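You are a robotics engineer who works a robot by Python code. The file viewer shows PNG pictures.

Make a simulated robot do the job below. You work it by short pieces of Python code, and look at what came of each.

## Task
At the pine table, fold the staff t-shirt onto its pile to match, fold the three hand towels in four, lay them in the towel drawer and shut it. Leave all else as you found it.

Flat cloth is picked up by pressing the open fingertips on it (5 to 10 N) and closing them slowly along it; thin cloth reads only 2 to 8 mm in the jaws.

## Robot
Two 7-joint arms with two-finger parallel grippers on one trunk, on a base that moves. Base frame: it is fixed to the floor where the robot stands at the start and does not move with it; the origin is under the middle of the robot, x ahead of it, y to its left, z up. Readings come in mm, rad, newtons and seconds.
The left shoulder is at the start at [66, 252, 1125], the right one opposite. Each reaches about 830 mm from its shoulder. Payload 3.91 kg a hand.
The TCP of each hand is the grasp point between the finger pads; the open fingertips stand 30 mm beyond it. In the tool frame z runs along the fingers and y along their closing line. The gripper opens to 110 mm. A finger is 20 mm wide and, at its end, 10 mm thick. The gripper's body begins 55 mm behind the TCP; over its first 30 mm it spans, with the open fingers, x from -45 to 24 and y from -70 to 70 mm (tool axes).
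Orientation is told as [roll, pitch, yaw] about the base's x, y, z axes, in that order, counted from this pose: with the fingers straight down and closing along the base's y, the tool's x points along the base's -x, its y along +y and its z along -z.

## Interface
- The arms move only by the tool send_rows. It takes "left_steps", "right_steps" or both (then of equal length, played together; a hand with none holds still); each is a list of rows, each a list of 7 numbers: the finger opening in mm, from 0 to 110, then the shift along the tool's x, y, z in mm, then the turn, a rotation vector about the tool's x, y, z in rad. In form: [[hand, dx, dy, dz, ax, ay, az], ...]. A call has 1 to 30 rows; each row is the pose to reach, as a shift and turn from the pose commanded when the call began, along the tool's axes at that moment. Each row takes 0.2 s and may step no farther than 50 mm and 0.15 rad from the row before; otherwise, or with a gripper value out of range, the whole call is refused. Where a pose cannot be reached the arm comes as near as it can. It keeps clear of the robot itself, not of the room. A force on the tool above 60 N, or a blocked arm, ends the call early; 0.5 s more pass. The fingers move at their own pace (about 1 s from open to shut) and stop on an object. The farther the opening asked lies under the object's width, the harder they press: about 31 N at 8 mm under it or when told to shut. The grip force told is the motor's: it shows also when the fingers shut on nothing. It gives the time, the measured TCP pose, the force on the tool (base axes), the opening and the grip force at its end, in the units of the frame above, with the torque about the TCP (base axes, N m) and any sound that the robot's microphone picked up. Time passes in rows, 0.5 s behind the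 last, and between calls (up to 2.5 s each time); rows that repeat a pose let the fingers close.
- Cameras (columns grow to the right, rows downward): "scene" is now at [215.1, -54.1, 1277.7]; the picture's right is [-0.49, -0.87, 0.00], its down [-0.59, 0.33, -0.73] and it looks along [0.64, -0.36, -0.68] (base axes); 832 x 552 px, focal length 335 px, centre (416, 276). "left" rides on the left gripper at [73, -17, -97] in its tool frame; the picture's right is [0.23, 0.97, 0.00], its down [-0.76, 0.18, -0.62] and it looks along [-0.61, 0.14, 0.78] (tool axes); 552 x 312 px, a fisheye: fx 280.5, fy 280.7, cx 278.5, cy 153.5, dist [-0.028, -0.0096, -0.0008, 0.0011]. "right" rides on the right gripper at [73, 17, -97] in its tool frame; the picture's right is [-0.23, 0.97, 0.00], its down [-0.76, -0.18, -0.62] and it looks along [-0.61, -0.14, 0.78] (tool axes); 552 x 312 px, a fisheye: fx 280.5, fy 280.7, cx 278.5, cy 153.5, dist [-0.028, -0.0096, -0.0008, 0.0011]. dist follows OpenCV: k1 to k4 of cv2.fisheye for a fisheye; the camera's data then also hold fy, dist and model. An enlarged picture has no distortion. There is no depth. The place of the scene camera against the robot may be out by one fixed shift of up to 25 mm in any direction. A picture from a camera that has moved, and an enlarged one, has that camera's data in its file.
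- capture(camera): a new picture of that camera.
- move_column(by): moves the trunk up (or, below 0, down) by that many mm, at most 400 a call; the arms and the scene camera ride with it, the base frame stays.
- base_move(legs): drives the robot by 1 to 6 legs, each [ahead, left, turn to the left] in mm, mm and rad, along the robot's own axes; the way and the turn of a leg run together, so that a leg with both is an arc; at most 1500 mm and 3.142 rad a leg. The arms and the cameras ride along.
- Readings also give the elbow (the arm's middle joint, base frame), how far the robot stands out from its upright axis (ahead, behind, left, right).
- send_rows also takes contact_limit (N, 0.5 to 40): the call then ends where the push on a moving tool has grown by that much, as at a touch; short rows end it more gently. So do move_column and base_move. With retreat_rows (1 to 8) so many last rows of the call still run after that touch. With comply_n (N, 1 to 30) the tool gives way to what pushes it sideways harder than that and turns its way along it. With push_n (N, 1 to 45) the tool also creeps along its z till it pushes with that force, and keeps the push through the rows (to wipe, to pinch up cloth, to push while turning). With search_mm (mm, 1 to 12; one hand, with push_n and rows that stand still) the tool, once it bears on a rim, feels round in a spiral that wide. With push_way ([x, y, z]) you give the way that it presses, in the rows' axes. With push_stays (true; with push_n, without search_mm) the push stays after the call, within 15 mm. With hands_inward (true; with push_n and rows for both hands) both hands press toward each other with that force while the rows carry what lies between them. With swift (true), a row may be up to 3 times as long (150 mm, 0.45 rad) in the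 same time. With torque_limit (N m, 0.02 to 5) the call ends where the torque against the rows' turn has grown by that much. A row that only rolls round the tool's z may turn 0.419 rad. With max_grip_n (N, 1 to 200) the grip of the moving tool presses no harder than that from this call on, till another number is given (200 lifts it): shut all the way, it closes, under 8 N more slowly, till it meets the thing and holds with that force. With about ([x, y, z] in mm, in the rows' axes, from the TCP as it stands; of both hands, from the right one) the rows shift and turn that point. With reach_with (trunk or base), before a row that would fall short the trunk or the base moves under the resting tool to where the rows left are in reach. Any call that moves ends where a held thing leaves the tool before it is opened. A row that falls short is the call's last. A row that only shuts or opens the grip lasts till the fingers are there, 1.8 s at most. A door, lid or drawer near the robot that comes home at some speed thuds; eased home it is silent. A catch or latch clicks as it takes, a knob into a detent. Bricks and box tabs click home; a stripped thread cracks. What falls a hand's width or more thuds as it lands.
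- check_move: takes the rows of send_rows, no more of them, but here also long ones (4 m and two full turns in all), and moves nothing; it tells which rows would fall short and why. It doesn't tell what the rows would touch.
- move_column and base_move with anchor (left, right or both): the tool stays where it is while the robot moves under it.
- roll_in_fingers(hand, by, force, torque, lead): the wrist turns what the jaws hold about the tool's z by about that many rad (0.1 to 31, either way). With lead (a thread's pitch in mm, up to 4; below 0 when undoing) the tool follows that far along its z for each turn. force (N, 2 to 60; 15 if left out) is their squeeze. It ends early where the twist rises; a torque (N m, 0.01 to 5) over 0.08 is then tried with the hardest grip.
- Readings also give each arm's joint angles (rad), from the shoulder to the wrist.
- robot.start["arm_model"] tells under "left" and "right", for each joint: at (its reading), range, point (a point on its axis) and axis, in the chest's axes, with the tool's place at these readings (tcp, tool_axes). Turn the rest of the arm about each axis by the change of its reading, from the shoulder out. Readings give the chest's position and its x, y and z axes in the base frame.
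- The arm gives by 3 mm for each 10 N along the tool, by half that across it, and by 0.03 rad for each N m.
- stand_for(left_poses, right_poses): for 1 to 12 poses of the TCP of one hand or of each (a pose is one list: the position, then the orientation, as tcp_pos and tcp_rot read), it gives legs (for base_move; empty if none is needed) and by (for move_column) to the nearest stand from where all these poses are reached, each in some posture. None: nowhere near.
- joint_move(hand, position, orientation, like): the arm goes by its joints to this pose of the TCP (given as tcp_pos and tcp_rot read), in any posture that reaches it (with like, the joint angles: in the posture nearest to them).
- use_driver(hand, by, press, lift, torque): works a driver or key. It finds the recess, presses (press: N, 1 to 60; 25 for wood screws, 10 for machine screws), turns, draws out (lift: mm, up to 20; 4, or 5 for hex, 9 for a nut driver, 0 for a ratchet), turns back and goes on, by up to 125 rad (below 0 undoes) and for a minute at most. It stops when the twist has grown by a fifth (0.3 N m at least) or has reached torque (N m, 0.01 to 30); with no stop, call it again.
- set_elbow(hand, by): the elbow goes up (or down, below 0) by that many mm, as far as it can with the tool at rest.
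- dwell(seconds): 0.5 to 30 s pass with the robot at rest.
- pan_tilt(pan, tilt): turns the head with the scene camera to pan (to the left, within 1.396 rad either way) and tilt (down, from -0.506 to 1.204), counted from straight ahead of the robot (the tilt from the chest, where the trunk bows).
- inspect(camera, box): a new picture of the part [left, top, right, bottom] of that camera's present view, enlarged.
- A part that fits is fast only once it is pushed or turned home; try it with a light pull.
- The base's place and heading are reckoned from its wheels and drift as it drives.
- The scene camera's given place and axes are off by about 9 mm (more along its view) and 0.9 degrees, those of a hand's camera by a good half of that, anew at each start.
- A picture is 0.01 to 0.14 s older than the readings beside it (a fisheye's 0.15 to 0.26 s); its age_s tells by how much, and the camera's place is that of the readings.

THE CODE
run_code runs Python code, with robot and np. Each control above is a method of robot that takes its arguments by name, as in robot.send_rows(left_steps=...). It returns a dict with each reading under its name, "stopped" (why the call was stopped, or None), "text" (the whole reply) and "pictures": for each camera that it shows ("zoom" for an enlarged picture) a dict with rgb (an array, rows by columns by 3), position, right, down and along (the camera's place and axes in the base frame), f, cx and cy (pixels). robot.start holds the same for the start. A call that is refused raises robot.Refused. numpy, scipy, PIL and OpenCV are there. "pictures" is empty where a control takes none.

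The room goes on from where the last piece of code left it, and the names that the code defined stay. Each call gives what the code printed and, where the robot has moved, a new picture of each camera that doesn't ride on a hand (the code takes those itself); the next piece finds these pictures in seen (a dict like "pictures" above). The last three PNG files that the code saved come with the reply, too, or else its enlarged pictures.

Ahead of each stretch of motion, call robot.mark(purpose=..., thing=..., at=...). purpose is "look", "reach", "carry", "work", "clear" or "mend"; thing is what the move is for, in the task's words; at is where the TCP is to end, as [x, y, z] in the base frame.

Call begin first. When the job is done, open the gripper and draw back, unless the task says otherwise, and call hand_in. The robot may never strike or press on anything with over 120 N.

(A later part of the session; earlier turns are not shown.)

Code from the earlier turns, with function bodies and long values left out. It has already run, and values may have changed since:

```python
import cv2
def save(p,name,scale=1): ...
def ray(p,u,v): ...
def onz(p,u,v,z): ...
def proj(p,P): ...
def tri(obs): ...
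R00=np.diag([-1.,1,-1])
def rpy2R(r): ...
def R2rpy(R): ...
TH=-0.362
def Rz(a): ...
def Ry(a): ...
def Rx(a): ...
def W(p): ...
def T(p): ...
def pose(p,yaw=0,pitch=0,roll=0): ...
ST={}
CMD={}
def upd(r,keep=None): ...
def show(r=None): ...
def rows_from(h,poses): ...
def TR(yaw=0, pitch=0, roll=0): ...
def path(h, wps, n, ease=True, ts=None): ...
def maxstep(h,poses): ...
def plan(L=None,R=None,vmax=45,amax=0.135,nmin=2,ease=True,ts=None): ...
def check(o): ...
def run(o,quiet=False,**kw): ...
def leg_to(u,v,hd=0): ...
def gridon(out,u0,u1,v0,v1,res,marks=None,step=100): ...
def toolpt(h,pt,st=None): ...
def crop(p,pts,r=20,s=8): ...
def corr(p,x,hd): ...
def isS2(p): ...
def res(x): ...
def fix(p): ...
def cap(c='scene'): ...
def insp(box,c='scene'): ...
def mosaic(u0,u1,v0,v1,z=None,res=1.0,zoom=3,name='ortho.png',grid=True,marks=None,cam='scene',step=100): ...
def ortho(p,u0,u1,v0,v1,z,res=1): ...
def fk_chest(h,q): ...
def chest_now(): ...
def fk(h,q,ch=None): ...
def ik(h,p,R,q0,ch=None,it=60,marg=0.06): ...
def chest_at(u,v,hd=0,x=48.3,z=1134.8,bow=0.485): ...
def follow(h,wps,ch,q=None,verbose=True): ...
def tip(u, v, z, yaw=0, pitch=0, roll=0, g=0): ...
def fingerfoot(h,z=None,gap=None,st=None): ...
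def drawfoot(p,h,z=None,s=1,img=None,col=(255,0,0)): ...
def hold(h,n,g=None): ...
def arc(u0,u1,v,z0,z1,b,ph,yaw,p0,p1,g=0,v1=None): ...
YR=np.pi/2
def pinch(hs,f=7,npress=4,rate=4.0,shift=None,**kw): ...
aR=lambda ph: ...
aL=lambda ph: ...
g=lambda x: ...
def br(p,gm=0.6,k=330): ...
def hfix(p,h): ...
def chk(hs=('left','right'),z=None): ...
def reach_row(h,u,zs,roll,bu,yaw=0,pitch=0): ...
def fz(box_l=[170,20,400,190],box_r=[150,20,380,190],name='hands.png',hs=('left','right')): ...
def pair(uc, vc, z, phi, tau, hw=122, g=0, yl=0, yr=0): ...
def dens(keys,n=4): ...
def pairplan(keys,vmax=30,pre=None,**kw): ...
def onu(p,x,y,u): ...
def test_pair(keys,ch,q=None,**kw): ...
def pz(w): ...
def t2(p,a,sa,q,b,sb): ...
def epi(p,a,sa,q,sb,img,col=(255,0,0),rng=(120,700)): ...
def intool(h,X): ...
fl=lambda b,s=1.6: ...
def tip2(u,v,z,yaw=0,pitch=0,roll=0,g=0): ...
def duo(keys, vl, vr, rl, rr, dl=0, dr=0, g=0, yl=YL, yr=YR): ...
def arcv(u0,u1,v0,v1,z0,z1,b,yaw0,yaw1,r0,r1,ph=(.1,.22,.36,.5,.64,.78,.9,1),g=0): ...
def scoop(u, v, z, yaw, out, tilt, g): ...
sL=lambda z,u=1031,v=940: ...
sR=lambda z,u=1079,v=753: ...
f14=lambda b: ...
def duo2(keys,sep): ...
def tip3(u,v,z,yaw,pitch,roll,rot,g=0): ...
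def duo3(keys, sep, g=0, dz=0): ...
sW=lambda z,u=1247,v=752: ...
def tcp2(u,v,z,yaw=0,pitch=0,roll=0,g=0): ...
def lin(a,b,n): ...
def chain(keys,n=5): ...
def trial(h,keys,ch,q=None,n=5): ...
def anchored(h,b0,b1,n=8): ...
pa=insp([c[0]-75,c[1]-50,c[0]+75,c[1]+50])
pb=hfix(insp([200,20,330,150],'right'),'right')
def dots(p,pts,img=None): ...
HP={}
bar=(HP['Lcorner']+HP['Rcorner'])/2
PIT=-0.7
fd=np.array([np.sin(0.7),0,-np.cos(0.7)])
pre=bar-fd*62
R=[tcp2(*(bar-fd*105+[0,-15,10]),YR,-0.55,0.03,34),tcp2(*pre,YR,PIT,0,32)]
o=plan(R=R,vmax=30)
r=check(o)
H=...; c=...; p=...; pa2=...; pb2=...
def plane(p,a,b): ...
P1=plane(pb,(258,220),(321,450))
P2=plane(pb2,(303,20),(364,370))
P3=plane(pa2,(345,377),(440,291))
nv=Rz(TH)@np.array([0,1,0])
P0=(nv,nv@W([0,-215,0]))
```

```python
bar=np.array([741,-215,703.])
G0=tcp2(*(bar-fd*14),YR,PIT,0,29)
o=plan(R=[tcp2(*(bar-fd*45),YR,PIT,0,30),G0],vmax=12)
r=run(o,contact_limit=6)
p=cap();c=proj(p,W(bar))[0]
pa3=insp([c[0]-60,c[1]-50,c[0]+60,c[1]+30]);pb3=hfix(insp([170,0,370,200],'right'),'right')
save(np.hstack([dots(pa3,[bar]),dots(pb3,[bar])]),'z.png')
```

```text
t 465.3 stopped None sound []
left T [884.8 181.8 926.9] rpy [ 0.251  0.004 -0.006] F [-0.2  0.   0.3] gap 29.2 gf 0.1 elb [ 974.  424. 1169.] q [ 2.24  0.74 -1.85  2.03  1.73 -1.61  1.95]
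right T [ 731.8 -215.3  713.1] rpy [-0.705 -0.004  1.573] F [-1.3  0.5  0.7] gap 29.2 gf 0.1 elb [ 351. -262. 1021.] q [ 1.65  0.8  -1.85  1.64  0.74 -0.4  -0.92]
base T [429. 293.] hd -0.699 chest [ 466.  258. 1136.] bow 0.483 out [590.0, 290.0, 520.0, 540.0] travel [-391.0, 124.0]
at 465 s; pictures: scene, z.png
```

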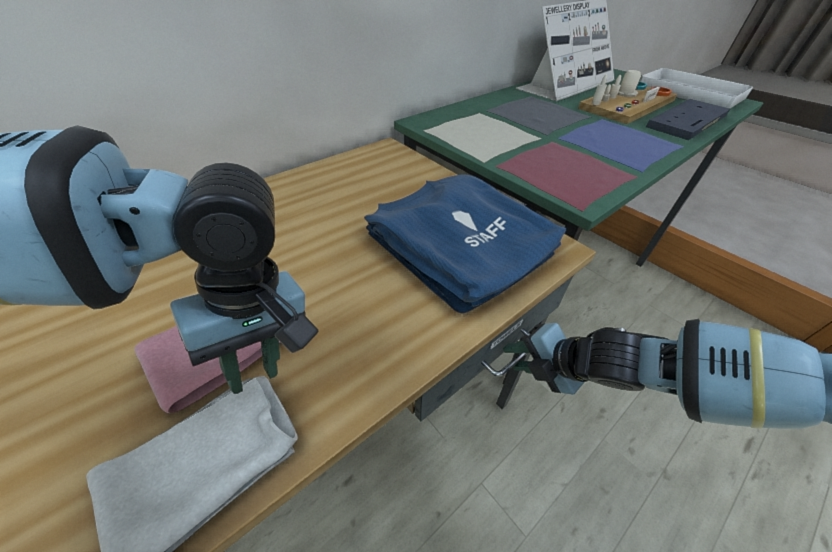

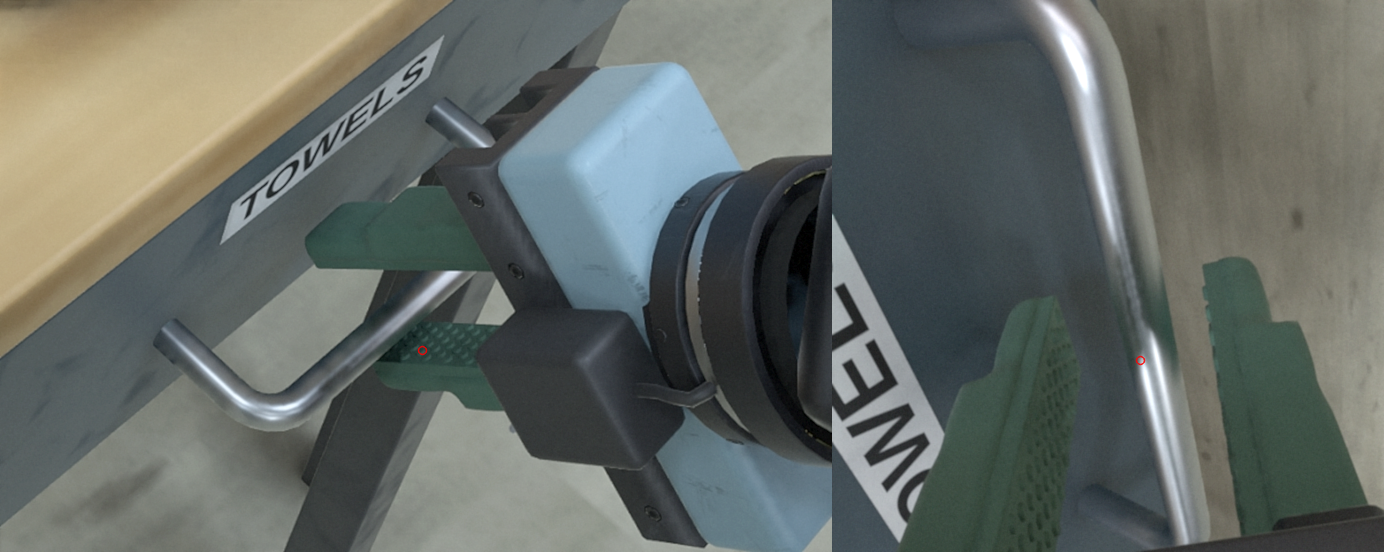

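```python
a=br(pa3,0.8,280).copy()
for sy in(-1,1):
    for y0,y1 in[(14.6,14.6)]:
        pts=[toolpt('right',[x,sy*14.6,z]) for x,z in[(-10,30),(10,30),(10,0),(-10,0)]]
        uv=proj(pa3,np.array(pts));cv2.polylines(a,[uv.round().astype(np.int32)],True,(255,255,0),1,cv2.LINE_AA)
        print(sy,uv.round())
save(a[150:480,150:600],'z.png',2.5)
P4=plane(pb3,(255,100),(345,480))
for A_,B_ in[(P1,P4),(P2,P4)]:
    x=np.linalg.solve([A_[0],B_[0],P0[0]],[A_[1],B_[1],P0[1]]);print(T(x).round(1),np.degrees(np.arccos(abs(A_[0]@B_[0]))).round(),intool('right',x).round(1))
```

```text
-1 [[337. 325.]
 [381. 285.]
 [455. 287.]
 [411. 329.]]
1 [[386. 412.]
 [429. 371.]
 [505. 377.]
 [461. 420.]]
[ 742.8 -215.   698.8] 26.0 [-0.2  0.8 18. ]
[ 742.4 -215.   699.3] 5.0 [-0.2  0.9 17.4]
at 465 s; pictures: z.png
```

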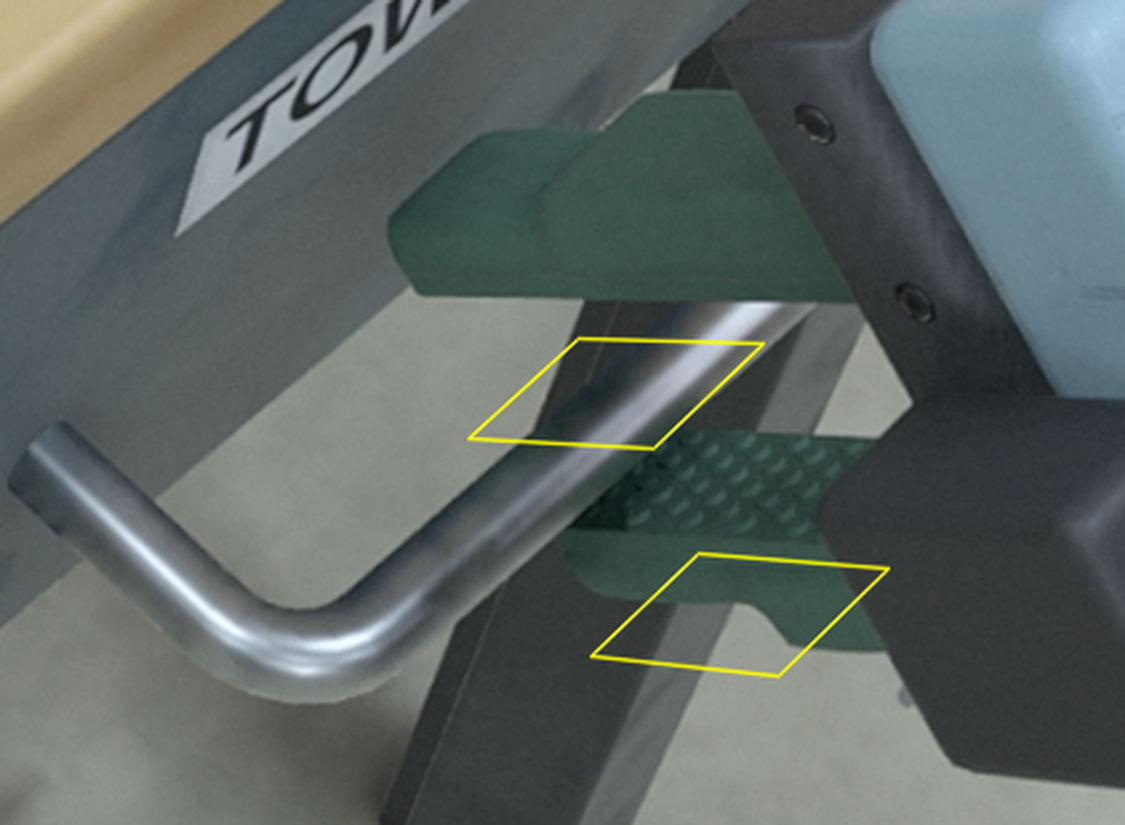

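```python
robot.mark(purpose='work',thing='towel drawer',at=[float(x) for x in W([430,-209,713])])
r=run({'right':hold('right',0,[0,0])},max_grip_n=200)
Gp=T(CMD['right'][0]);print(Gp.round(1))
def pullto(d,g=0): return tcp2(Gp[0]-d,Gp[1]+0.02*d,Gp[2],YR,PIT,0,g)
r=run(plan(R=[pullto(35)],vmax=8),contact_limit=35)
```

```text
t 466.0 stopped None sound []
left T [884.7 181.7 926.9] rpy [ 0.251  0.004 -0.006] F [-0.1  0.1  0.4] gap 29.2 gf 0.0 elb [ 974.  424. 1169.] q [ 2.24  0.74 -1.85  2.03  1.73 -1.61  1.95]
right T [ 730.3 -215.2  711.8] rpy [-0.7   -0.01   1.565] F [-4.   1.   0.7] gap 9.6 gf 31.0 elb [ 349. -261. 1020.] q [ 1.65  0.8  -1.85  1.65  0.74 -0.4  -0.91]
base T [429. 293.] hd -0.699 chest [ 465.  257. 1136.] bow 0.483 out [580.0, 290.0, 520.0, 550.0] travel [-391.0, 124.0]
[ 732.  -215.   713.7]
t 468.0 stopped None sound []
left T [886.1 181.3 926.2] rpy [ 0.251  0.005 -0.006] F [-0.4 -0.   0.6] gap 29.2 gf 0.0 elb [ 974.  425. 1169.] q [ 2.24  0.74 -1.85  2.03  1.73 -1.61  1.95]
right T [ 704.4 -214.7  711.5] rpy [-0.71  -0.009  1.565] F [15.2  0.4 -2.8] gap 9.6 gf 31.0 elb [ 322. -262. 1019.] q [ 1.61  0.88 -1.82  1.72  0.66 -0.4  -0.89]
base T [429. 293.] hd -0.699 chest [ 467.  257. 1136.] bow 0.484 out [560.0, 290.0, 530.0, 560.0] travel [-391.0, 124.0]
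at 468 s; pictures: scene
```

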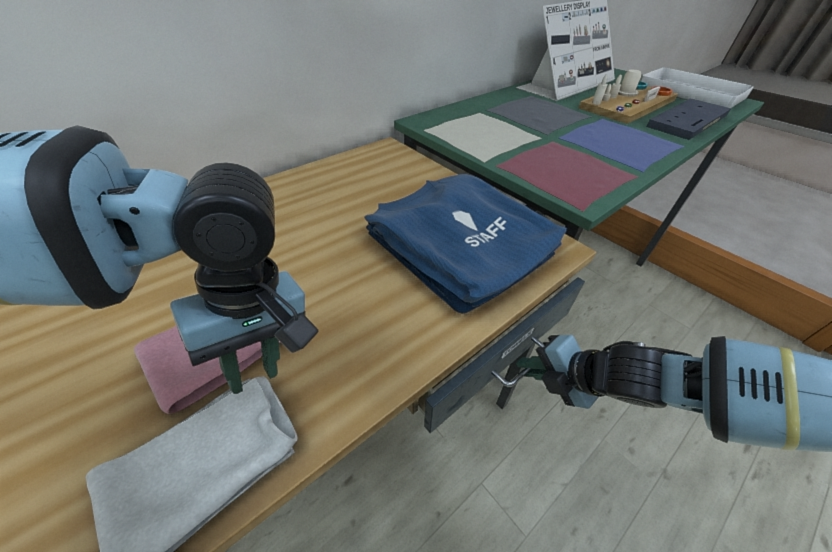

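```python
o=plan(R=[pullto(220)],vmax=20)
r=check(o)
if 'every row' in r['text']:
    r=run(o)
    save(br(insp([400,260,760,500]),0.8,280),'z.png',1.4)
```

```text
13 rows: every row is in reach
t 471.0 stopped None sound []
left T [885.9 181.3 926.2] rpy [ 0.251  0.005 -0.006] F [-0.3 -0.   0.6] gap 29.2 gf 0.1 elb [ 974.  425. 1168.] q [ 2.24  0.74 -1.85  2.03  1.73 -1.61  1.95]
right T [ 512.5 -210.3  713.6] rpy [-0.696 -0.01   1.57 ] F [ 14.8   3.7 -14.1] gap 9.6 gf 30.6 elb [ 161. -236. 1066.] q [ 1.42  1.38 -1.83  2.06  0.37 -0.24 -0.84]
base T [429. 293.] hd -0.699 chest [ 467.  257. 1135.] bow 0.485 out [500.0, 290.0, 530.0, 640.0] travel [-391.0, 124.0]
at 471 s; pictures: scene, z.png
```

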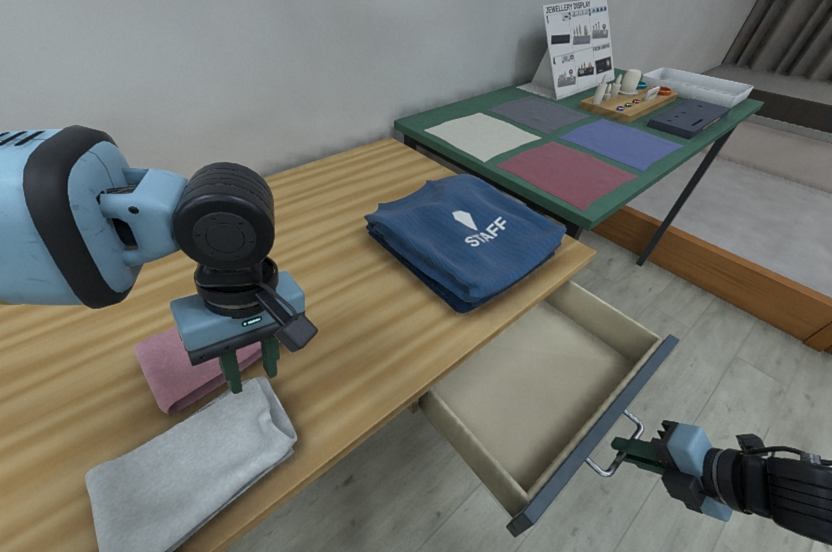

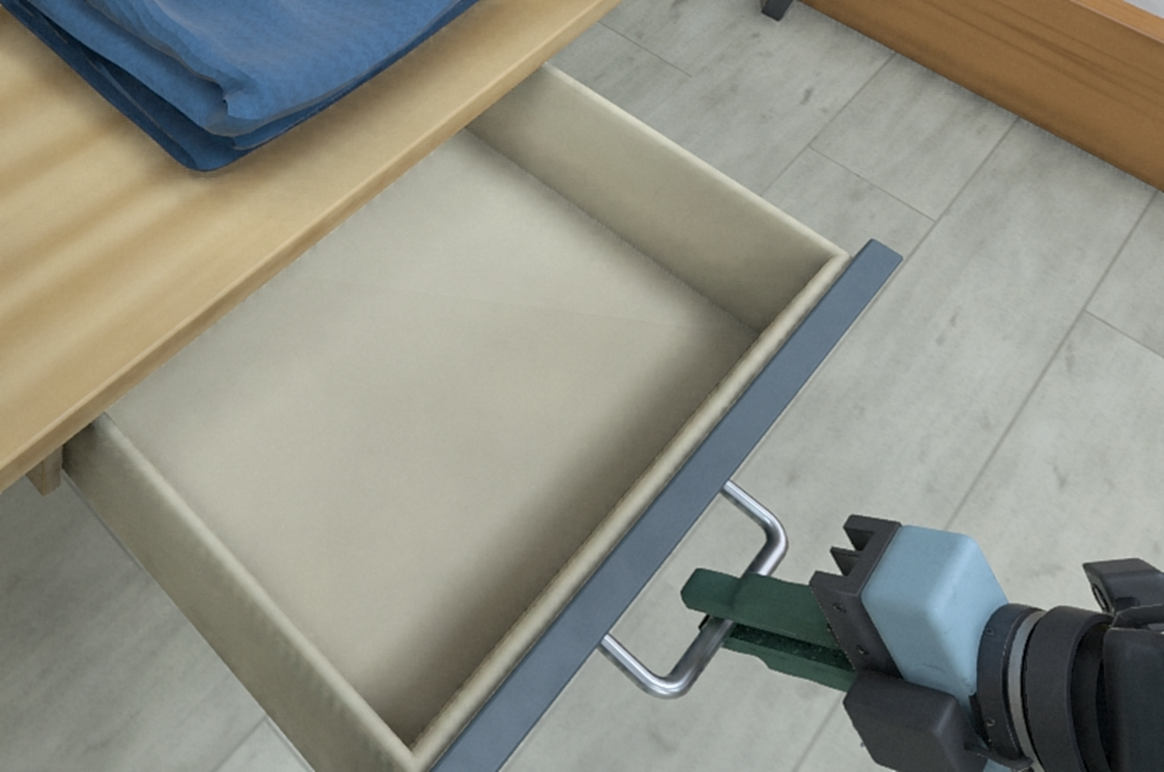

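```python
pz_=insp([400,260,760,500]);s=1.4
for n,xy,u in[('front top outer R',(902,258),556),('front top inner R',(872,239),574),('inner top corner R',(838,257),588),('floor corner R',(762,330),588),('inner top corner L',(413,750),596),('Lpost',(603,640),562),('Rpost',(726,485),559)]:
    print(n,onu(pz_,xy[0]/s,xy[1]/s,u).round())
for z in(760,765,770):
    print(z,[T(onz(pz_,x/s,y/s,z)).round()[:2] for x,y in[(902,258),(872,239),(838,257),(413,750),(545,66),(105,415)]])
save(br(cap('right'),0.8,280),'r.png',2)
```

```text
front top outer R [ 556. -610.  618.]
front top inner R [ 574. -668.  569.]
inner top corner R [ 588. -549.  641.]
floor corner R [ 588. -655.  425.]
inner top corner L [ 596. -131.  478.]
Lpost [ 562. -213.  605.]
Rpost [ 559. -354.  607.]
760 [array([ 570., -446.]), array([ 586., -447.]), array([ 594., -418.]), array([605., -29.]), array([ 788., -425.]), array([796., -31.])]
765 [array([ 570., -440.]), array([ 587., -441.]), array([ 594., -413.]), array([605., -28.]), array([ 786., -420.]), array([794., -29.])]
770 [array([ 571., -434.]), array([ 587., -435.]), array([ 595., -407.]), array([605., -26.]), array([ 785., -414.]), array([793., -27.])]
at 471 s; pictures: r.png
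```

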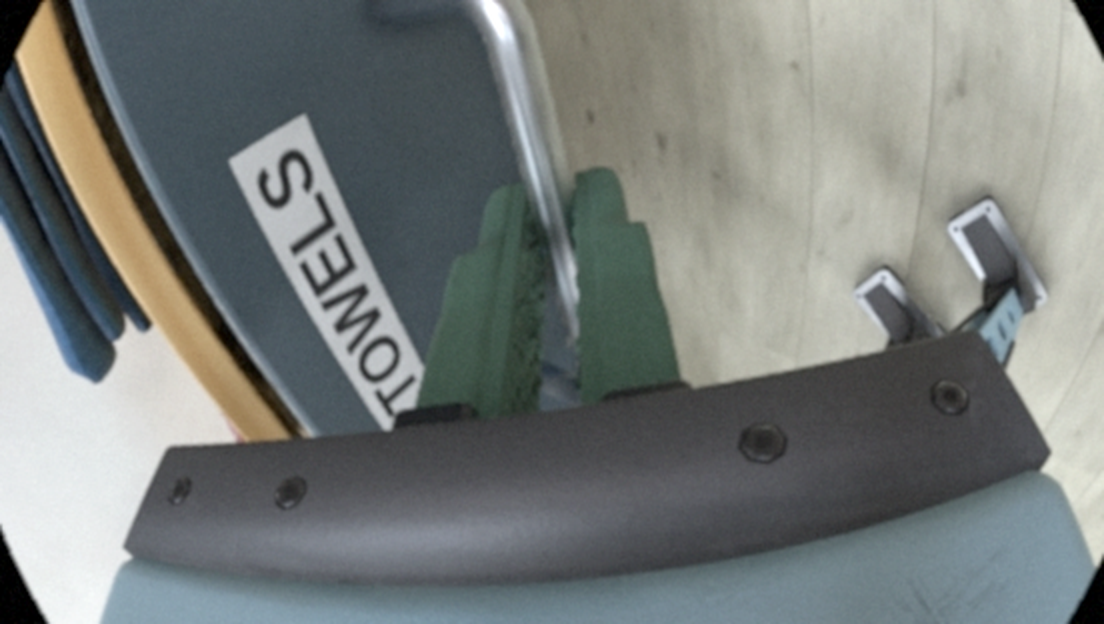

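```python
def onv(p,x,y,v):
    d=Rz(-TH)@ray(p,x,y);o=T(p['position']);return o+d*(v-o[1])/d[1]
print(T(pz_['position']).round())
for n,xy,v in[('Lpost',(603,640),-151),('Rpost',(726,485),-272),('front top outer R',(902,258),-432),('inner top corner R',(838,257),-410),('floor corner R',(762,330),-410),('floor far R',(468,128),-414),('rim far R',(545,70),-414)]:
    print(n,onv(pz_,xy[0]/s,xy[1]/s,v).round())
```

```text
[ 620.  158. 1282.]
Lpost [ 572. -151.  719.]
Rpost [ 569. -272.  716.]
front top outer R [ 571. -432.  772.]
inner top corner R [ 594. -410.  768.]
floor corner R [ 598. -410.  683.]
floor far R [ 815. -414.  680.]
rim far R [ 784. -414.  767.]
at 471 s; pictures: none, as the robot has not moved
```

```python
def pullto(d,g=0,dz=0): return tcp2(Gp[0]-d,Gp[1]+0.025*d,Gp[2]+dz,YR,PIT,0,g)
o=plan(R=[pullto(240,0,-3),pullto(380,0,-4)],vmax=14,ease=False)
r=check(o)
if 'every row' in r['text']:
    r=run(o,contact_limit=14)
    print(Gp[0]-T(ST['right_tcp_pos'])[0])
```

```text
12 rows: every row is in reach
t 478.2 stopped stopped in row 12 (right hand): the force on the tool changed by as much as was asked; the commanded pose now lies on the row's line, as far along as the tool got sound []
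left T [885.  181.8 926.4] rpy [ 0.251  0.004 -0.006] F [-0.4 -0.   0.4] gap 29.2 gf 0.1 elb [ 973.  424. 1169.] q [ 2.24  0.74 -1.85  2.03  1.73 -1.61  1.95]
right T [ 360.3 -208.5  718.8] rpy [-0.712 -0.007  1.566] F [ 0.  -0.3  7.6] gap 9.6 gf 30.7 elb [  50. -147. 1101.] q [ 2.06  1.84 -2.57  2.06 -0.9   0.14  0.13]
base T [429. 293.] hd -0.699 chest [ 466.  258. 1137.] bow 0.482 out [500.0, 290.0, 530.0, 650.0] travel [-391.0, 123.0]
371.68507652036243
at 478 s; pictures: scene
```

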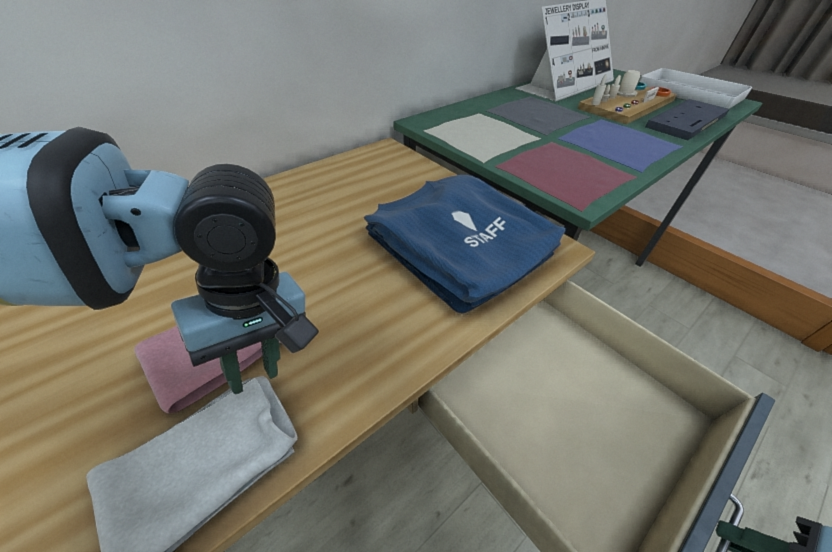

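```python
print(T(CMD['right'][0]).round(1),T(ST['right_tcp_pos']).round(1))
def rel(x,y,z,yaw=0,pitch=0,roll=0,g=0,b=None):
    # TCP pose given in the robot's own axes
    if b is None:
        bb=ST['robot x, y, heading'];pos=np.array([bb[0],bb[1],0]);hd=bb[2]
    else: pos=W([b[0],b[1],0]);hd=b[2]+TH
    return (pos+Rz(hd)@np.array([x,y,z],float),Rz(hd)@Ry(pitch)@Rx(roll)@Rz(yaw)@R00,g)
c=T(ST['right_tcp_pos'])
R=[tcp2(*c,YR,PIT,0,30),tcp2(*(c-fd*45),YR,PIT,0,32),tcp2(345,-205,850,YR-0.2,-0.35,0,40),tcp2(470,-170,920,YR-1.0,-0.05,0,46),rel(420,-150,940,-0.1,0,-0.1,52)]
L=[CMD['left']+(29,),CMD['left']+(29,),rel(410,240,950,0.55,0,0.1,30),rel(390,310,980,0.3,0,0,30),rel(370,380,1000,0,0,0,30)]
o=plan(L=L,R=R,vmax=42,ts=np.array([2.5,5,9,15,24.]),ease=False)
r=check(o)
```

```text
[ 360.3 -208.5  718.8] [ 360.3 -208.5  718.8]
28 rows: right hand would fall short: row 13, 14, 15, 16, 17, 18, 19, 20, 21, 22, 23, 24, 25, 26, 27, 28 (row 13: joint 4 at its end (1 is at the shoulder); short by 18.0 mm and 0.105 rad; another posture of the arm reaches the last pose; with reach_with the robot looks for a place from which the rows are in reach)
at 478 s; pictures: scene
```

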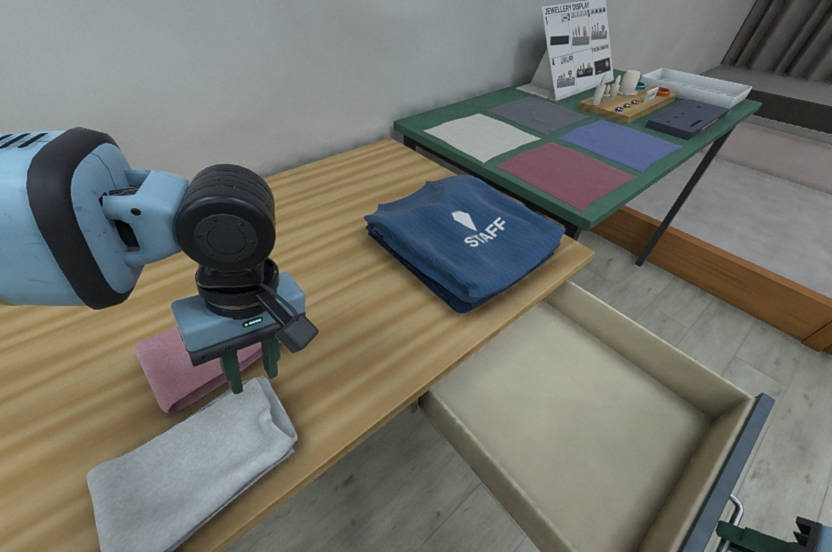

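```python
R=[tcp2(*c,YR,PIT,0,30),tcp2(*(c-fd*45),YR,PIT,0,32),tcp2(340,-235,850,YR,-0.45,0.1,52)]
L=[CMD['left']+(29,),rel(410,240,950,0.55,0,0.1,30),rel(370,380,1000,0,0,0,30)]
o=plan(L=L,R=R,vmax=42,ts=np.array([2.5,6,13.]),ease=False)
r=check(o)
tgt=rel(430,-170,930,-0.1,0,-0.1,52)
qq,e=ik('right',tgt[0],tgt[1],[2.2,0.7,-1.8,1.7,1.7,-1.6,0.2]);print(qq.round(2),e,T(tgt[0]).round())
```

```text
9 rows: every row is in reach
[ 2.24  0.68 -1.82  2.08  1.62 -1.49  1.48] 0.18932093746021134 [ 649. -114.  930.]
at 478 s; pictures: scene
```

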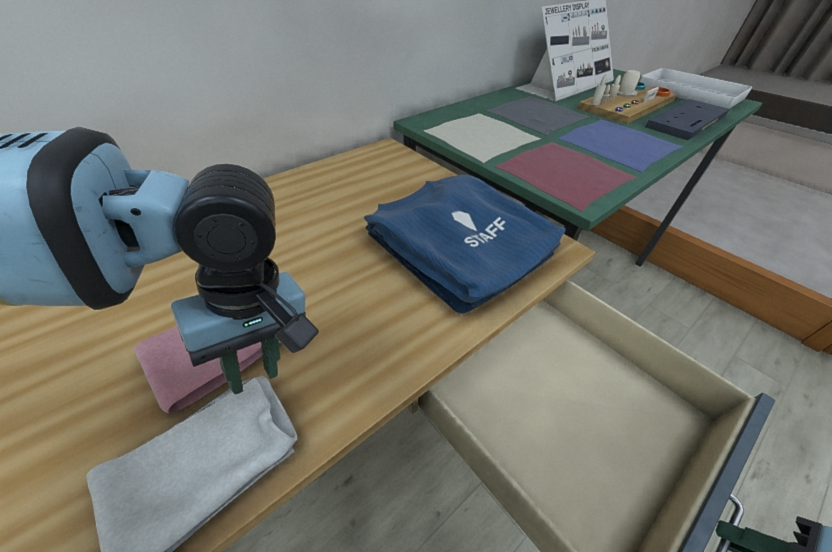

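```python
robot.mark(purpose='clear',thing='towel drawer',at=[float(x) for x in R[-1][0]])
o=plan(L=L,R=R,vmax=36,ts=np.array([1.0,5,13.]),ease=False)
o={'left':hold('left',3)+o['left'],'right':hold('right',0,[30,30,30])+[(p_,R_,max(g_,30)) for p_,R_,g_ in o['right']]}
r=run(o)
if not r['stopped']:
    robot.mark(purpose='reach',thing='white hand towel',at=[float(x) for x in tip(885,368,812)[0]])
    r=robot.joint_move(hand='right',position=pz(tgt)[:3],orientation=pz(tgt)[3:],like=[float(x) for x in qq]);upd(r);show(r)
    prd=hfix(cap('right'),'right');psd=cap()
    save(br(prd,0.8,280),'r.png',2)
```

```text
t 481.9 stopped None sound []
left T [ 957.1  346.2 1000.6] rpy [ 0.003 -0.003 -0.698] F [-0.4 -0.   0.4] gap 29.2 gf 0.1 elb [ 902.  647. 1144.] q [ 2.36  1.46 -1.68  2.24  1.72 -1.71  0.79]
right T [ 342.9 -232.1  846.9] rpy [-0.429 -0.073  1.626] F [-0.8  0.5  0.2] gap 51.6 gf 0.0 elb [  49. -131. 1206.] q [ 1.32  2.02 -1.48  2.27 -1.31  0.61  0.84]
base T [429. 293.] hd -0.699 chest [ 466.  257. 1136.] bow 0.483 out [420.0, 290.0, 650.0, 630.0] travel [-391.0, 123.0]
t 486.9 stopped None sound []
left T [ 956.8  346.6 1000.3] rpy [ 0.003 -0.002 -0.696] F [-0.2  0.   0.4] gap 29.2 gf 0.2 elb [ 902.  647. 1146.] q [ 2.36  1.46 -1.68  2.24  1.71 -1.7   0.8 ]
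right T [ 648.5 -113.4  929.9] rpy [-0.099 -0.01  -0.797] F [-0.4  0.2 -0.2] gap 51.6 gf 0.0 elb [ 405. -266. 1165.] q [ 2.2   0.68 -1.78  2.08  1.6  -1.52  1.48]
base T [429. 293.] hd -0.699 chest [ 465.  258. 1139.] bow 0.479 out [470.0, 290.0, 650.0, 510.0] travel [-391.0, 123.0]
at 487 s; pictures: scene, r.png
```

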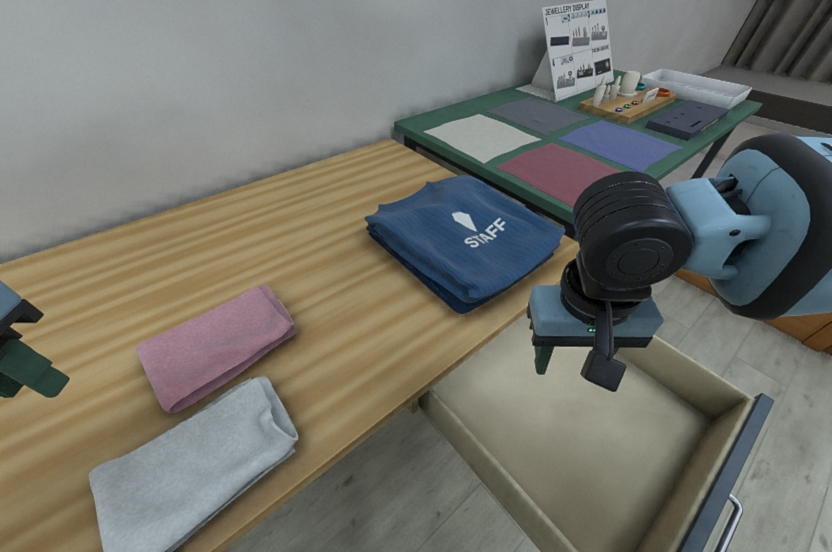

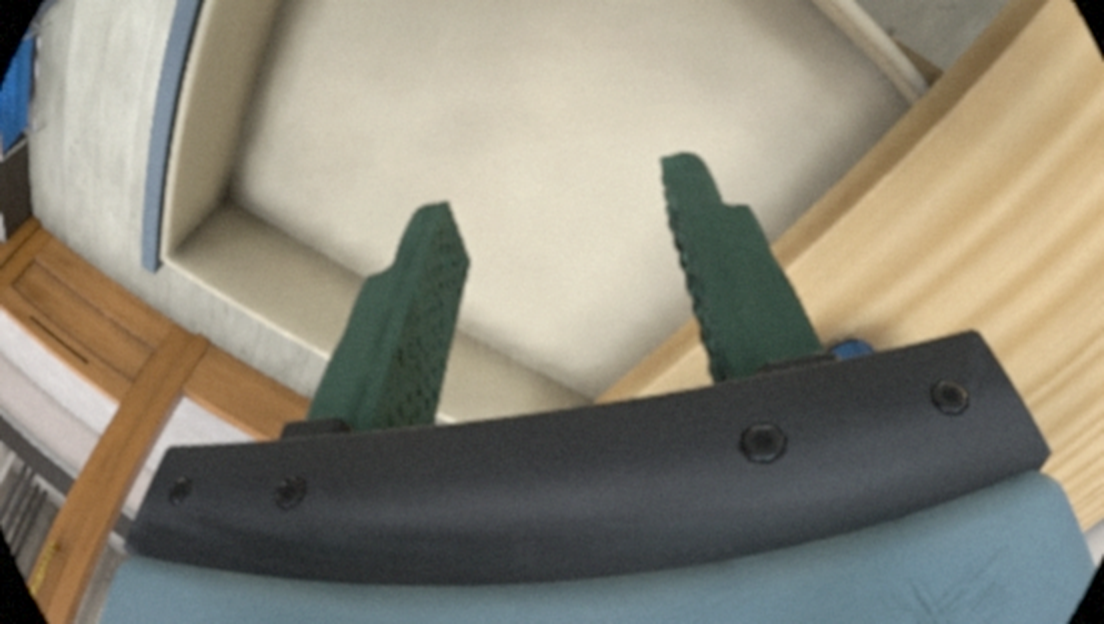

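```python
a1=insp([660,360,810,460]);b1=hfix(insp([50,60,150,160],'right'),'right')
a2=insp([390,350,510,430]);b2=hfix(insp([400,0,500,100],'right'),'right')
save(np.vstack([np.hstack([br(a1,0.8,280),br(b1,1.0,255)]),np.hstack([br(a2,0.8,280),br(b2,1.0,255)])]),'z.png')
```

```text
at 487 s; pictures: z.png
```

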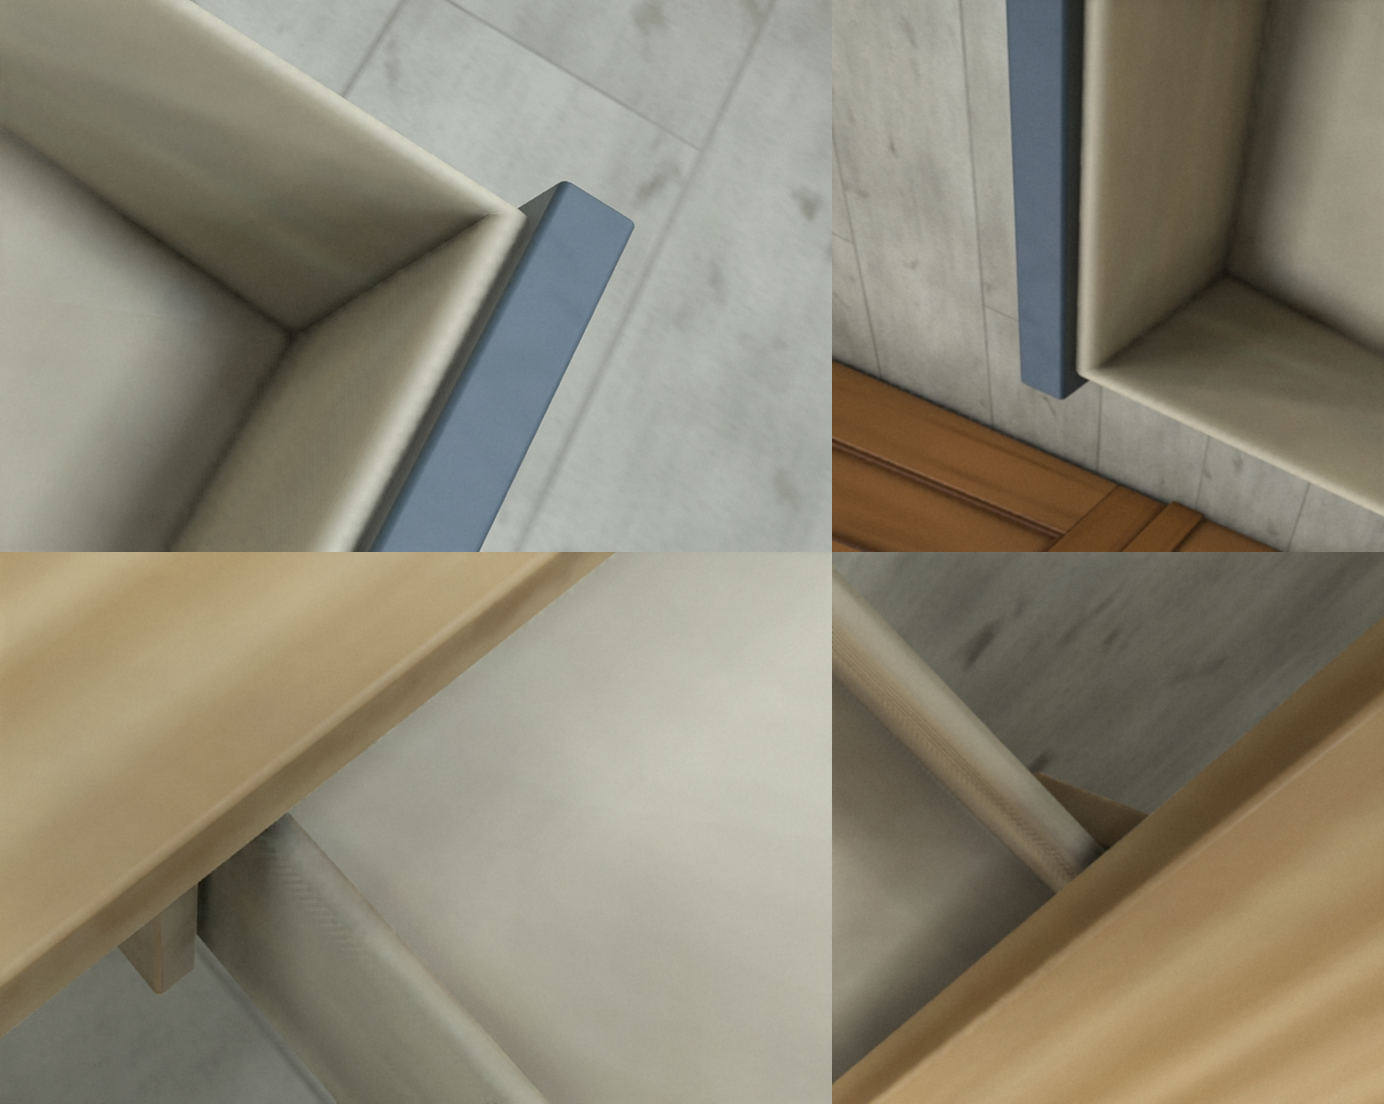

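```python
for n,a,b in[('floor FR',(292,333),(395,273)),('rim FR inner',(495,213),(265,372)),('panel top inner R',(565,181),(230,399)),('panel top outer R',(634,226),(190,382))]:
    print(n,t2(a1,a,1,b1,b,1))
for z in(750,760): print('left rim inner',z,T(onz(a2,290,262,z)).round(),T(onz(a2,540,545,z)).round(),T(onz(b2,255,318,z)).round(),T(onz(b2,0,75,z)).round())
print('table edge',T(onz(a2,250,225,803)).round(),T(onz(b2,300,335,803)).round(),T(onz(b2,300,335,798)).round())
for z in(665,675):print('left floor edge',z,T(onz(b2,228,338,z)).round(),T(onz(b2,0,125,z)).round())
```

```text
floor FR (array([ 464., -352.,  721.]), np.float64(10.4))
rim FR inner (array([ 452., -381.,  779.]), np.float64(10.5))
panel top inner R (array([ 443., -399.,  786.]), np.float64(11.2))
panel top outer R (array([ 427., -399.,  786.]), np.float64(10.7))
left rim inner 750 [800. -36. 750.] [714. -33. 750.] [807. -10. 750.] [682.  -9. 750.]
left rim inner 760 [797. -32. 760.] [712. -30. 760.] [800. -11. 760.] [680. -10. 760.]
table edge [795. -16. 803.] [785. -12. 803.] [789. -12. 798.]
left floor edge 665 [863. -12. 665.] [714. -10. 665.]
left floor edge 675 [856. -12. 675.] [711. -11. 675.]
at 487 s; pictures: none, as the robot has not moved
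```

```python
for z in(745,755,765,775):
    print(z,'hand: panel outer',T(onz(b1,190,382,z)).round()[:2],'rim',T(onz(b1,265,372,z)).round()[:2],'rim far',T(onz(b1,552,505,z)).round()[:2],'| scene: panel outer',T(onz(a1,634,226,z)).round()[:2],'rim',T(onz(a1,495,213,z)).round()[:2])
for z in(655,665,675,685):
    print(z,'hand floor',T(onz(b1,395,273,z)).round()[:2],'scene floor',T(onz(a1,292,333,z)).round()[:2])
print(proj(psd,toolpt('right',[0,26+5,30])),proj(psd,toolpt('right',[0,-31,30])))
save(br(insp([520,330,580,390]),0.8,280),'z.png')
```

```text
745 hand: panel outer [ 396. -440.] rim [ 429. -410.] rim far [ 567. -417.] | scene: panel outer [ 414. -460.] rim [ 443. -433.]
755 hand: panel outer [ 404. -426.] rim [ 435. -397.] rim far [ 569. -404.] | scene: panel outer [ 418. -449.] rim [ 446. -422.]
765 hand: panel outer [ 411. -412.] rim [ 442. -384.] rim far [ 570. -390.] | scene: panel outer [ 422. -437.] rim [ 449. -411.]
775 hand: panel outer [ 419. -398.] rim [ 449. -371.] rim far [ 572. -377.] | scene: panel outer [ 425. -426.] rim [ 452. -400.]
655 hand floor [ 434. -402.] scene floor [ 446. -428.]
665 hand floor [ 439. -393.] scene floor [ 448. -419.]
675 hand floor [ 444. -383.] scene floor [ 451. -410.]
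685 hand floor [ 449. -373.] scene floor [ 454. -400.]
[[541.5882852  380.52274956]] [[594.02269889 382.5555689 ]]
at 487 s; pictures: z.png
```

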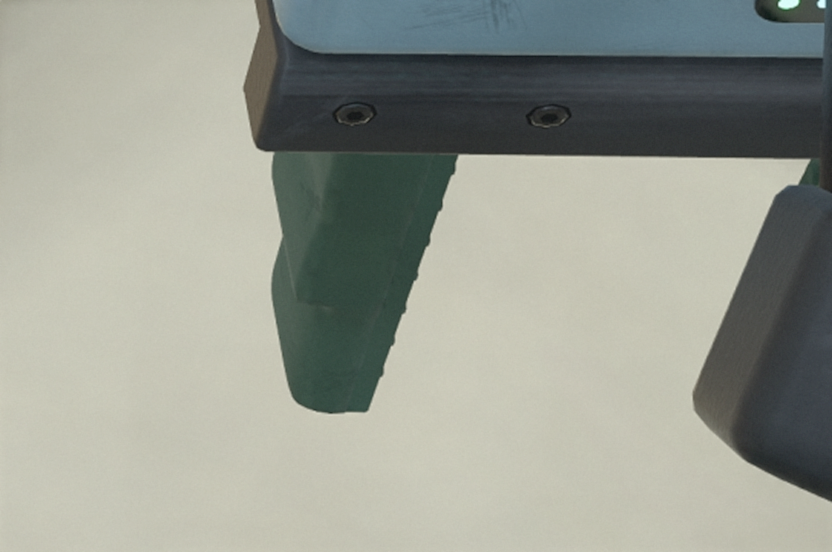

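```python
r=robot.base_move(legs=[leg_to(465,360,0)]);upd(r);show(r)
mosaic(740,1200,50,900,z=815,res=0.8)
```

```text
t 489.2 stopped None sound []
left T [ 831.8  736.5 1000.3] rpy [ 0.003 -0.002  0.002] F [-0.2 -0.2  0.7] gap 29.2 gf 0.0 elb [ 597.  932. 1146.] q [ 2.36  1.46 -1.68  2.24  1.71 -1.7   0.8 ]
right T [891.8 186.  929.6] rpy [-0.098 -0.011 -0.099] F [-0.6 -0.2  0.3] gap 51.6 gf 0.1 elb [ 804.  -87. 1164.] q [ 2.2   0.68 -1.78  2.08  1.6  -1.52  1.48]
base T [466. 352.] hd -0.001 chest [ 513.  352. 1139.] bow 0.479 out [470.0, 290.0, 650.0, 510.0] travel [-393.0, 121.0]
at 489 s; pictures: scene, ortho.png
```

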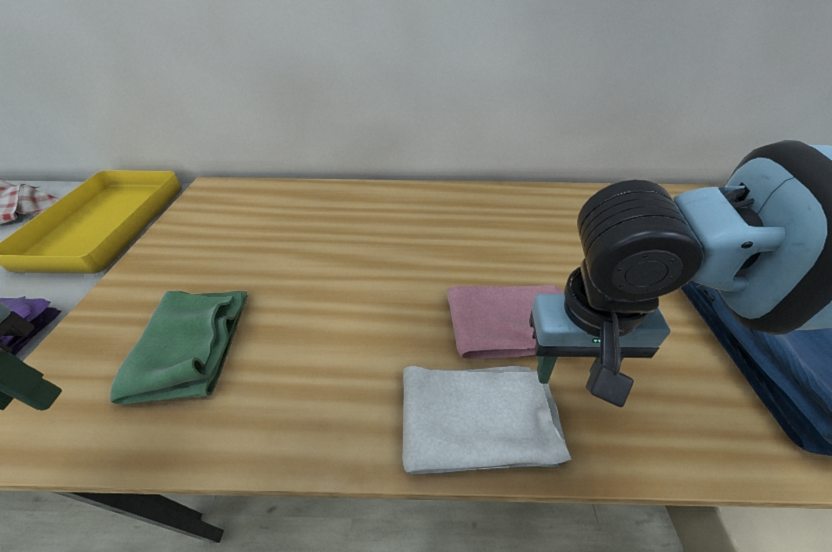

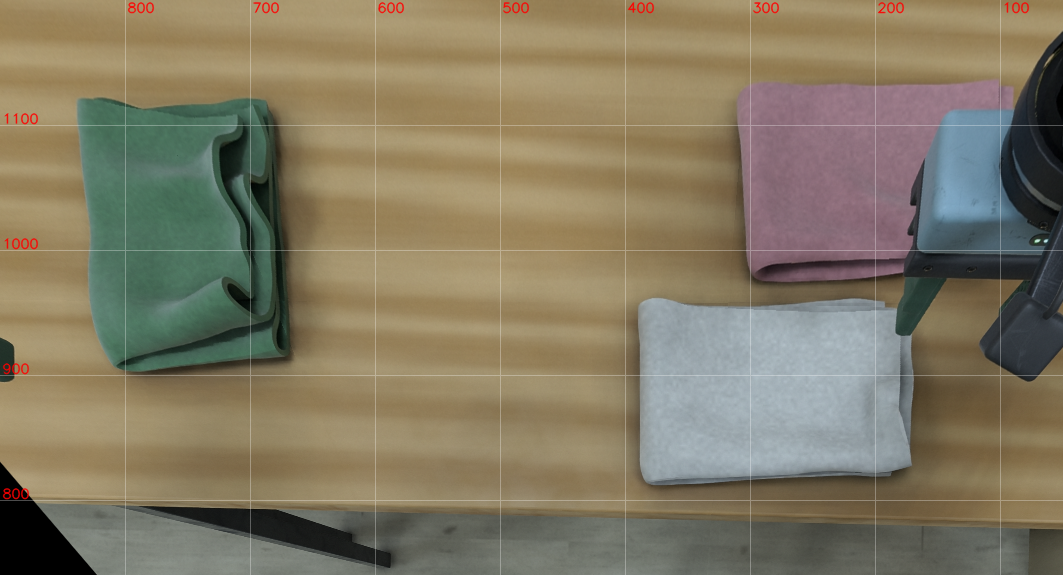

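```python
R=[tip(884,320,880,-0.03,0,-0.22,55),tip(881,367,852,0,0,-0.28,56),tip(881,367,830,0,0,-0.28,56)]
o=plan(R=R,vmax=35)
r=check(o)
if 'every row' in r['text']:
    run(o);chk(('right',),810)
```

```text
9 rows: every row is in reach
t 491.5 stopped None sound []
left T [ 831.4  737.2 1000.3] rpy [ 0.003 -0.002  0.002] F [-0.3 -0.2  0.5] gap 29.2 gf 0.1 elb [ 596.  933. 1147.] q [ 2.35  1.46 -1.69  2.24  1.71 -1.7   0.79]
right T [880.7 376.2 858.4] rpy [-0.283  0.001  0.001] F [-0.4  0.1  0.1] gap 54.8 gf 0.0 elb [ 862.  133. 1126.] q [ 2.06 -0.01 -1.85  1.6   1.58 -1.57  1.61]
base T [466. 352.] hd 0.0 chest [ 512.  353. 1140.] bow 0.477 out [470.0, 290.0, 650.0, 310.0] travel [-393.0, 121.0]
at 491 s; pictures: scene, chk.png
```

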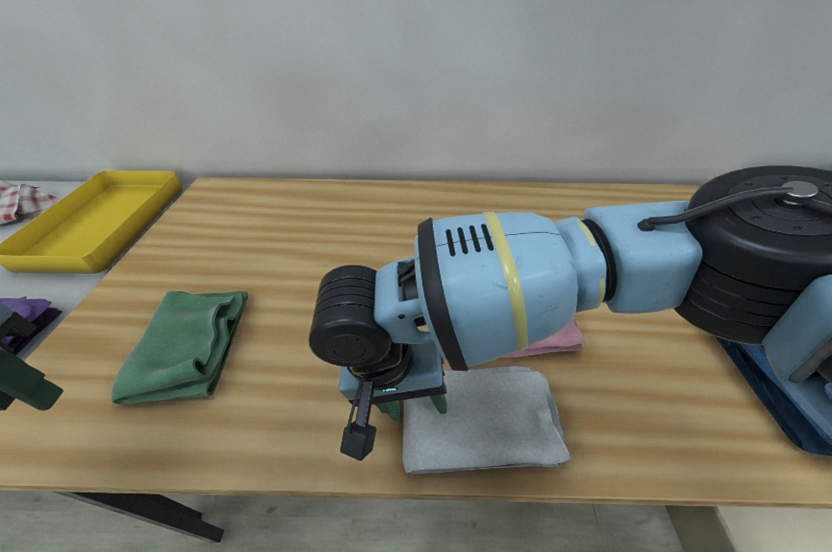

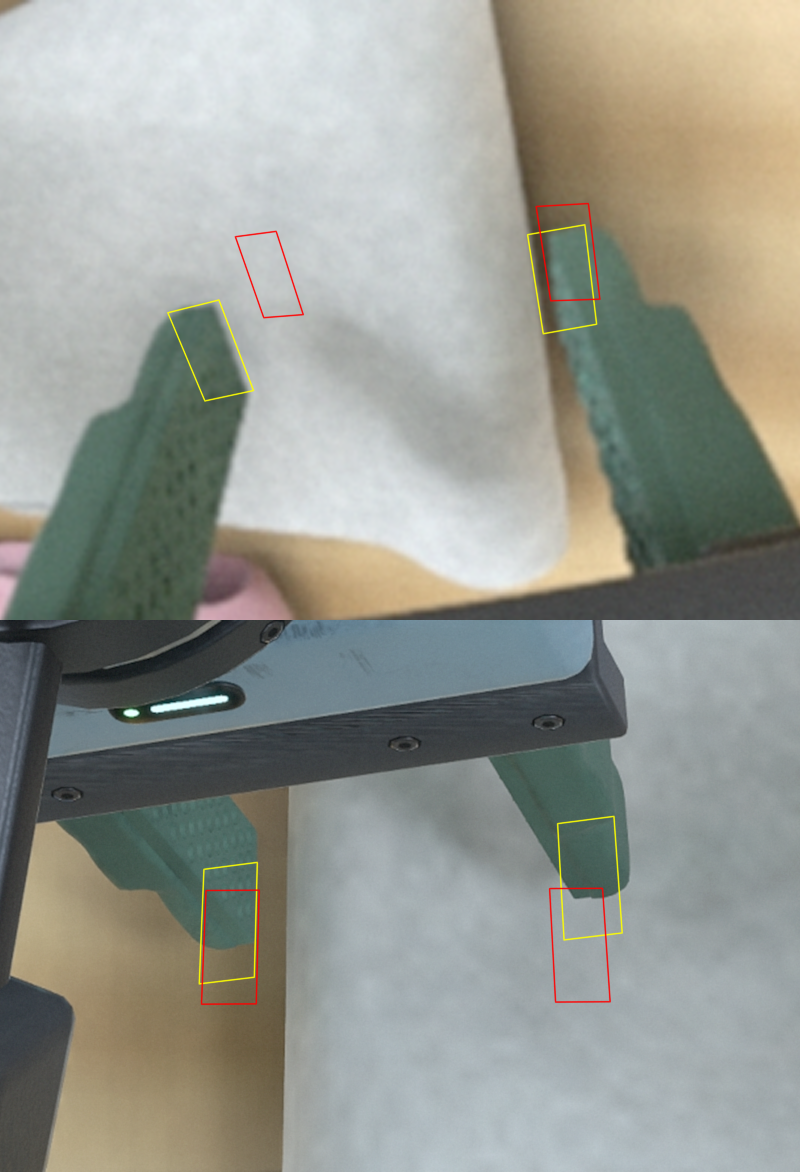

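```python
def scoop4(h,u,v,z,g0=56,r0=0.28,r1=0.48,gend=14,yaw=0,f=6,rate=4.5,npress=3):
    # (u,v,z): point between the tips at the start; the inner (-v) finger keeps its place
    e=np.array([-np.sin(yaw),np.cos(yaw),0.])
    inner=np.array([u,v,z],float)-g0/2*(e*np.cos(r0)-np.array([0,0,np.sin(r0)]))
    n=int(np.ceil((g0-12.5)/rate));rows=[]
    for g in [g0]*npress+list(np.linspace(g0,12.5,n+1)[1:])+[0,0]:
        ge=max(g,gend);r_=r0+(r1-r0)*(g0-ge)/(g0-gend)
        c=inner+ge/2*(e*np.cos(r_)-np.array([0,0,np.sin(r_)]))
        rows.append(tip3(*c,0,0,-r_,yaw,g))
    return {h:rows}
o1=plan(R=[tip(881,367,816,0,0,-0.28,56)],vmax=8)
o2=scoop4('right',881,367,816)
print(np.abs(o2['right'][0][1]-o1['right'][-1][1]).max())
r=check({'right':o1['right']+o2['right']})
if 'every row' in r['text']:
    run(o1)
    r=run(o2,push_n=6,max_grip_n=30)
    print(T(toolpt('right',[0,0,30])).round(1))
    c=proj(cap(),toolpt('right',[0,0,30]))[0]
    save(np.hstack([br(insp([150,20,380,190],'right'),0.9,270),br(insp([c[0]-70,c[1]-60,c[0]+130,c[1]+73]),0.9,270)[:552]]),'z.png')
```

```text
2.220446049250313e-16
17 rows: every row is in reach
t 492.2 stopped None sound []
left T [ 831.4  737.2 1000.4] rpy [ 0.003 -0.002  0.002] F [-0.2 -0.2  0.6] gap 29.2 gf 0.1 elb [ 596.  933. 1147.] q [ 2.35  1.46 -1.69  2.24  1.71 -1.7   0.79]
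right T [880.9 375.8 844.5] rpy [-0.283  0.001  0.001] F [-0.3  0.1  0. ] gap 54.8 gf 0.0 elb [ 861.  134. 1117.] q [ 2.04 -0.02 -1.87  1.59  1.56 -1.56  1.6 ]
base T [466. 352.] hd 0.0 chest [ 512.  353. 1140.] bow 0.477 out [470.0, 290.0, 650.0, 310.0] travel [-393.0, 121.0]
t 496.1 stopped None sound []
left T [ 831.1  737.3 1000.4] rpy [ 0.003 -0.002  0.002] F [-0.1 -0.   0.4] gap 29.2 gf 0.1 elb [ 596.  933. 1147.] q [ 2.35  1.46 -1.69  2.24  1.71 -1.7   0.79]
right T [880.7 356.  835.5] rpy [-0.484  0.002 -0.004] F [0.1 1.8 5. ] gap 14.4 gf 29.1 elb [ 858.  156. 1113.] q [ 2.03 -0.09 -1.94  1.51  1.59 -1.69  1.6 ]
base T [466. 352.] hd 0.0 chest [ 512.  353. 1140.] bow 0.477 out [470.0, 290.0, 650.0, 310.0] travel [-393.0, 121.0]
[880.6 342.  808.9]
at 496 s; pictures: scene, z.png
```

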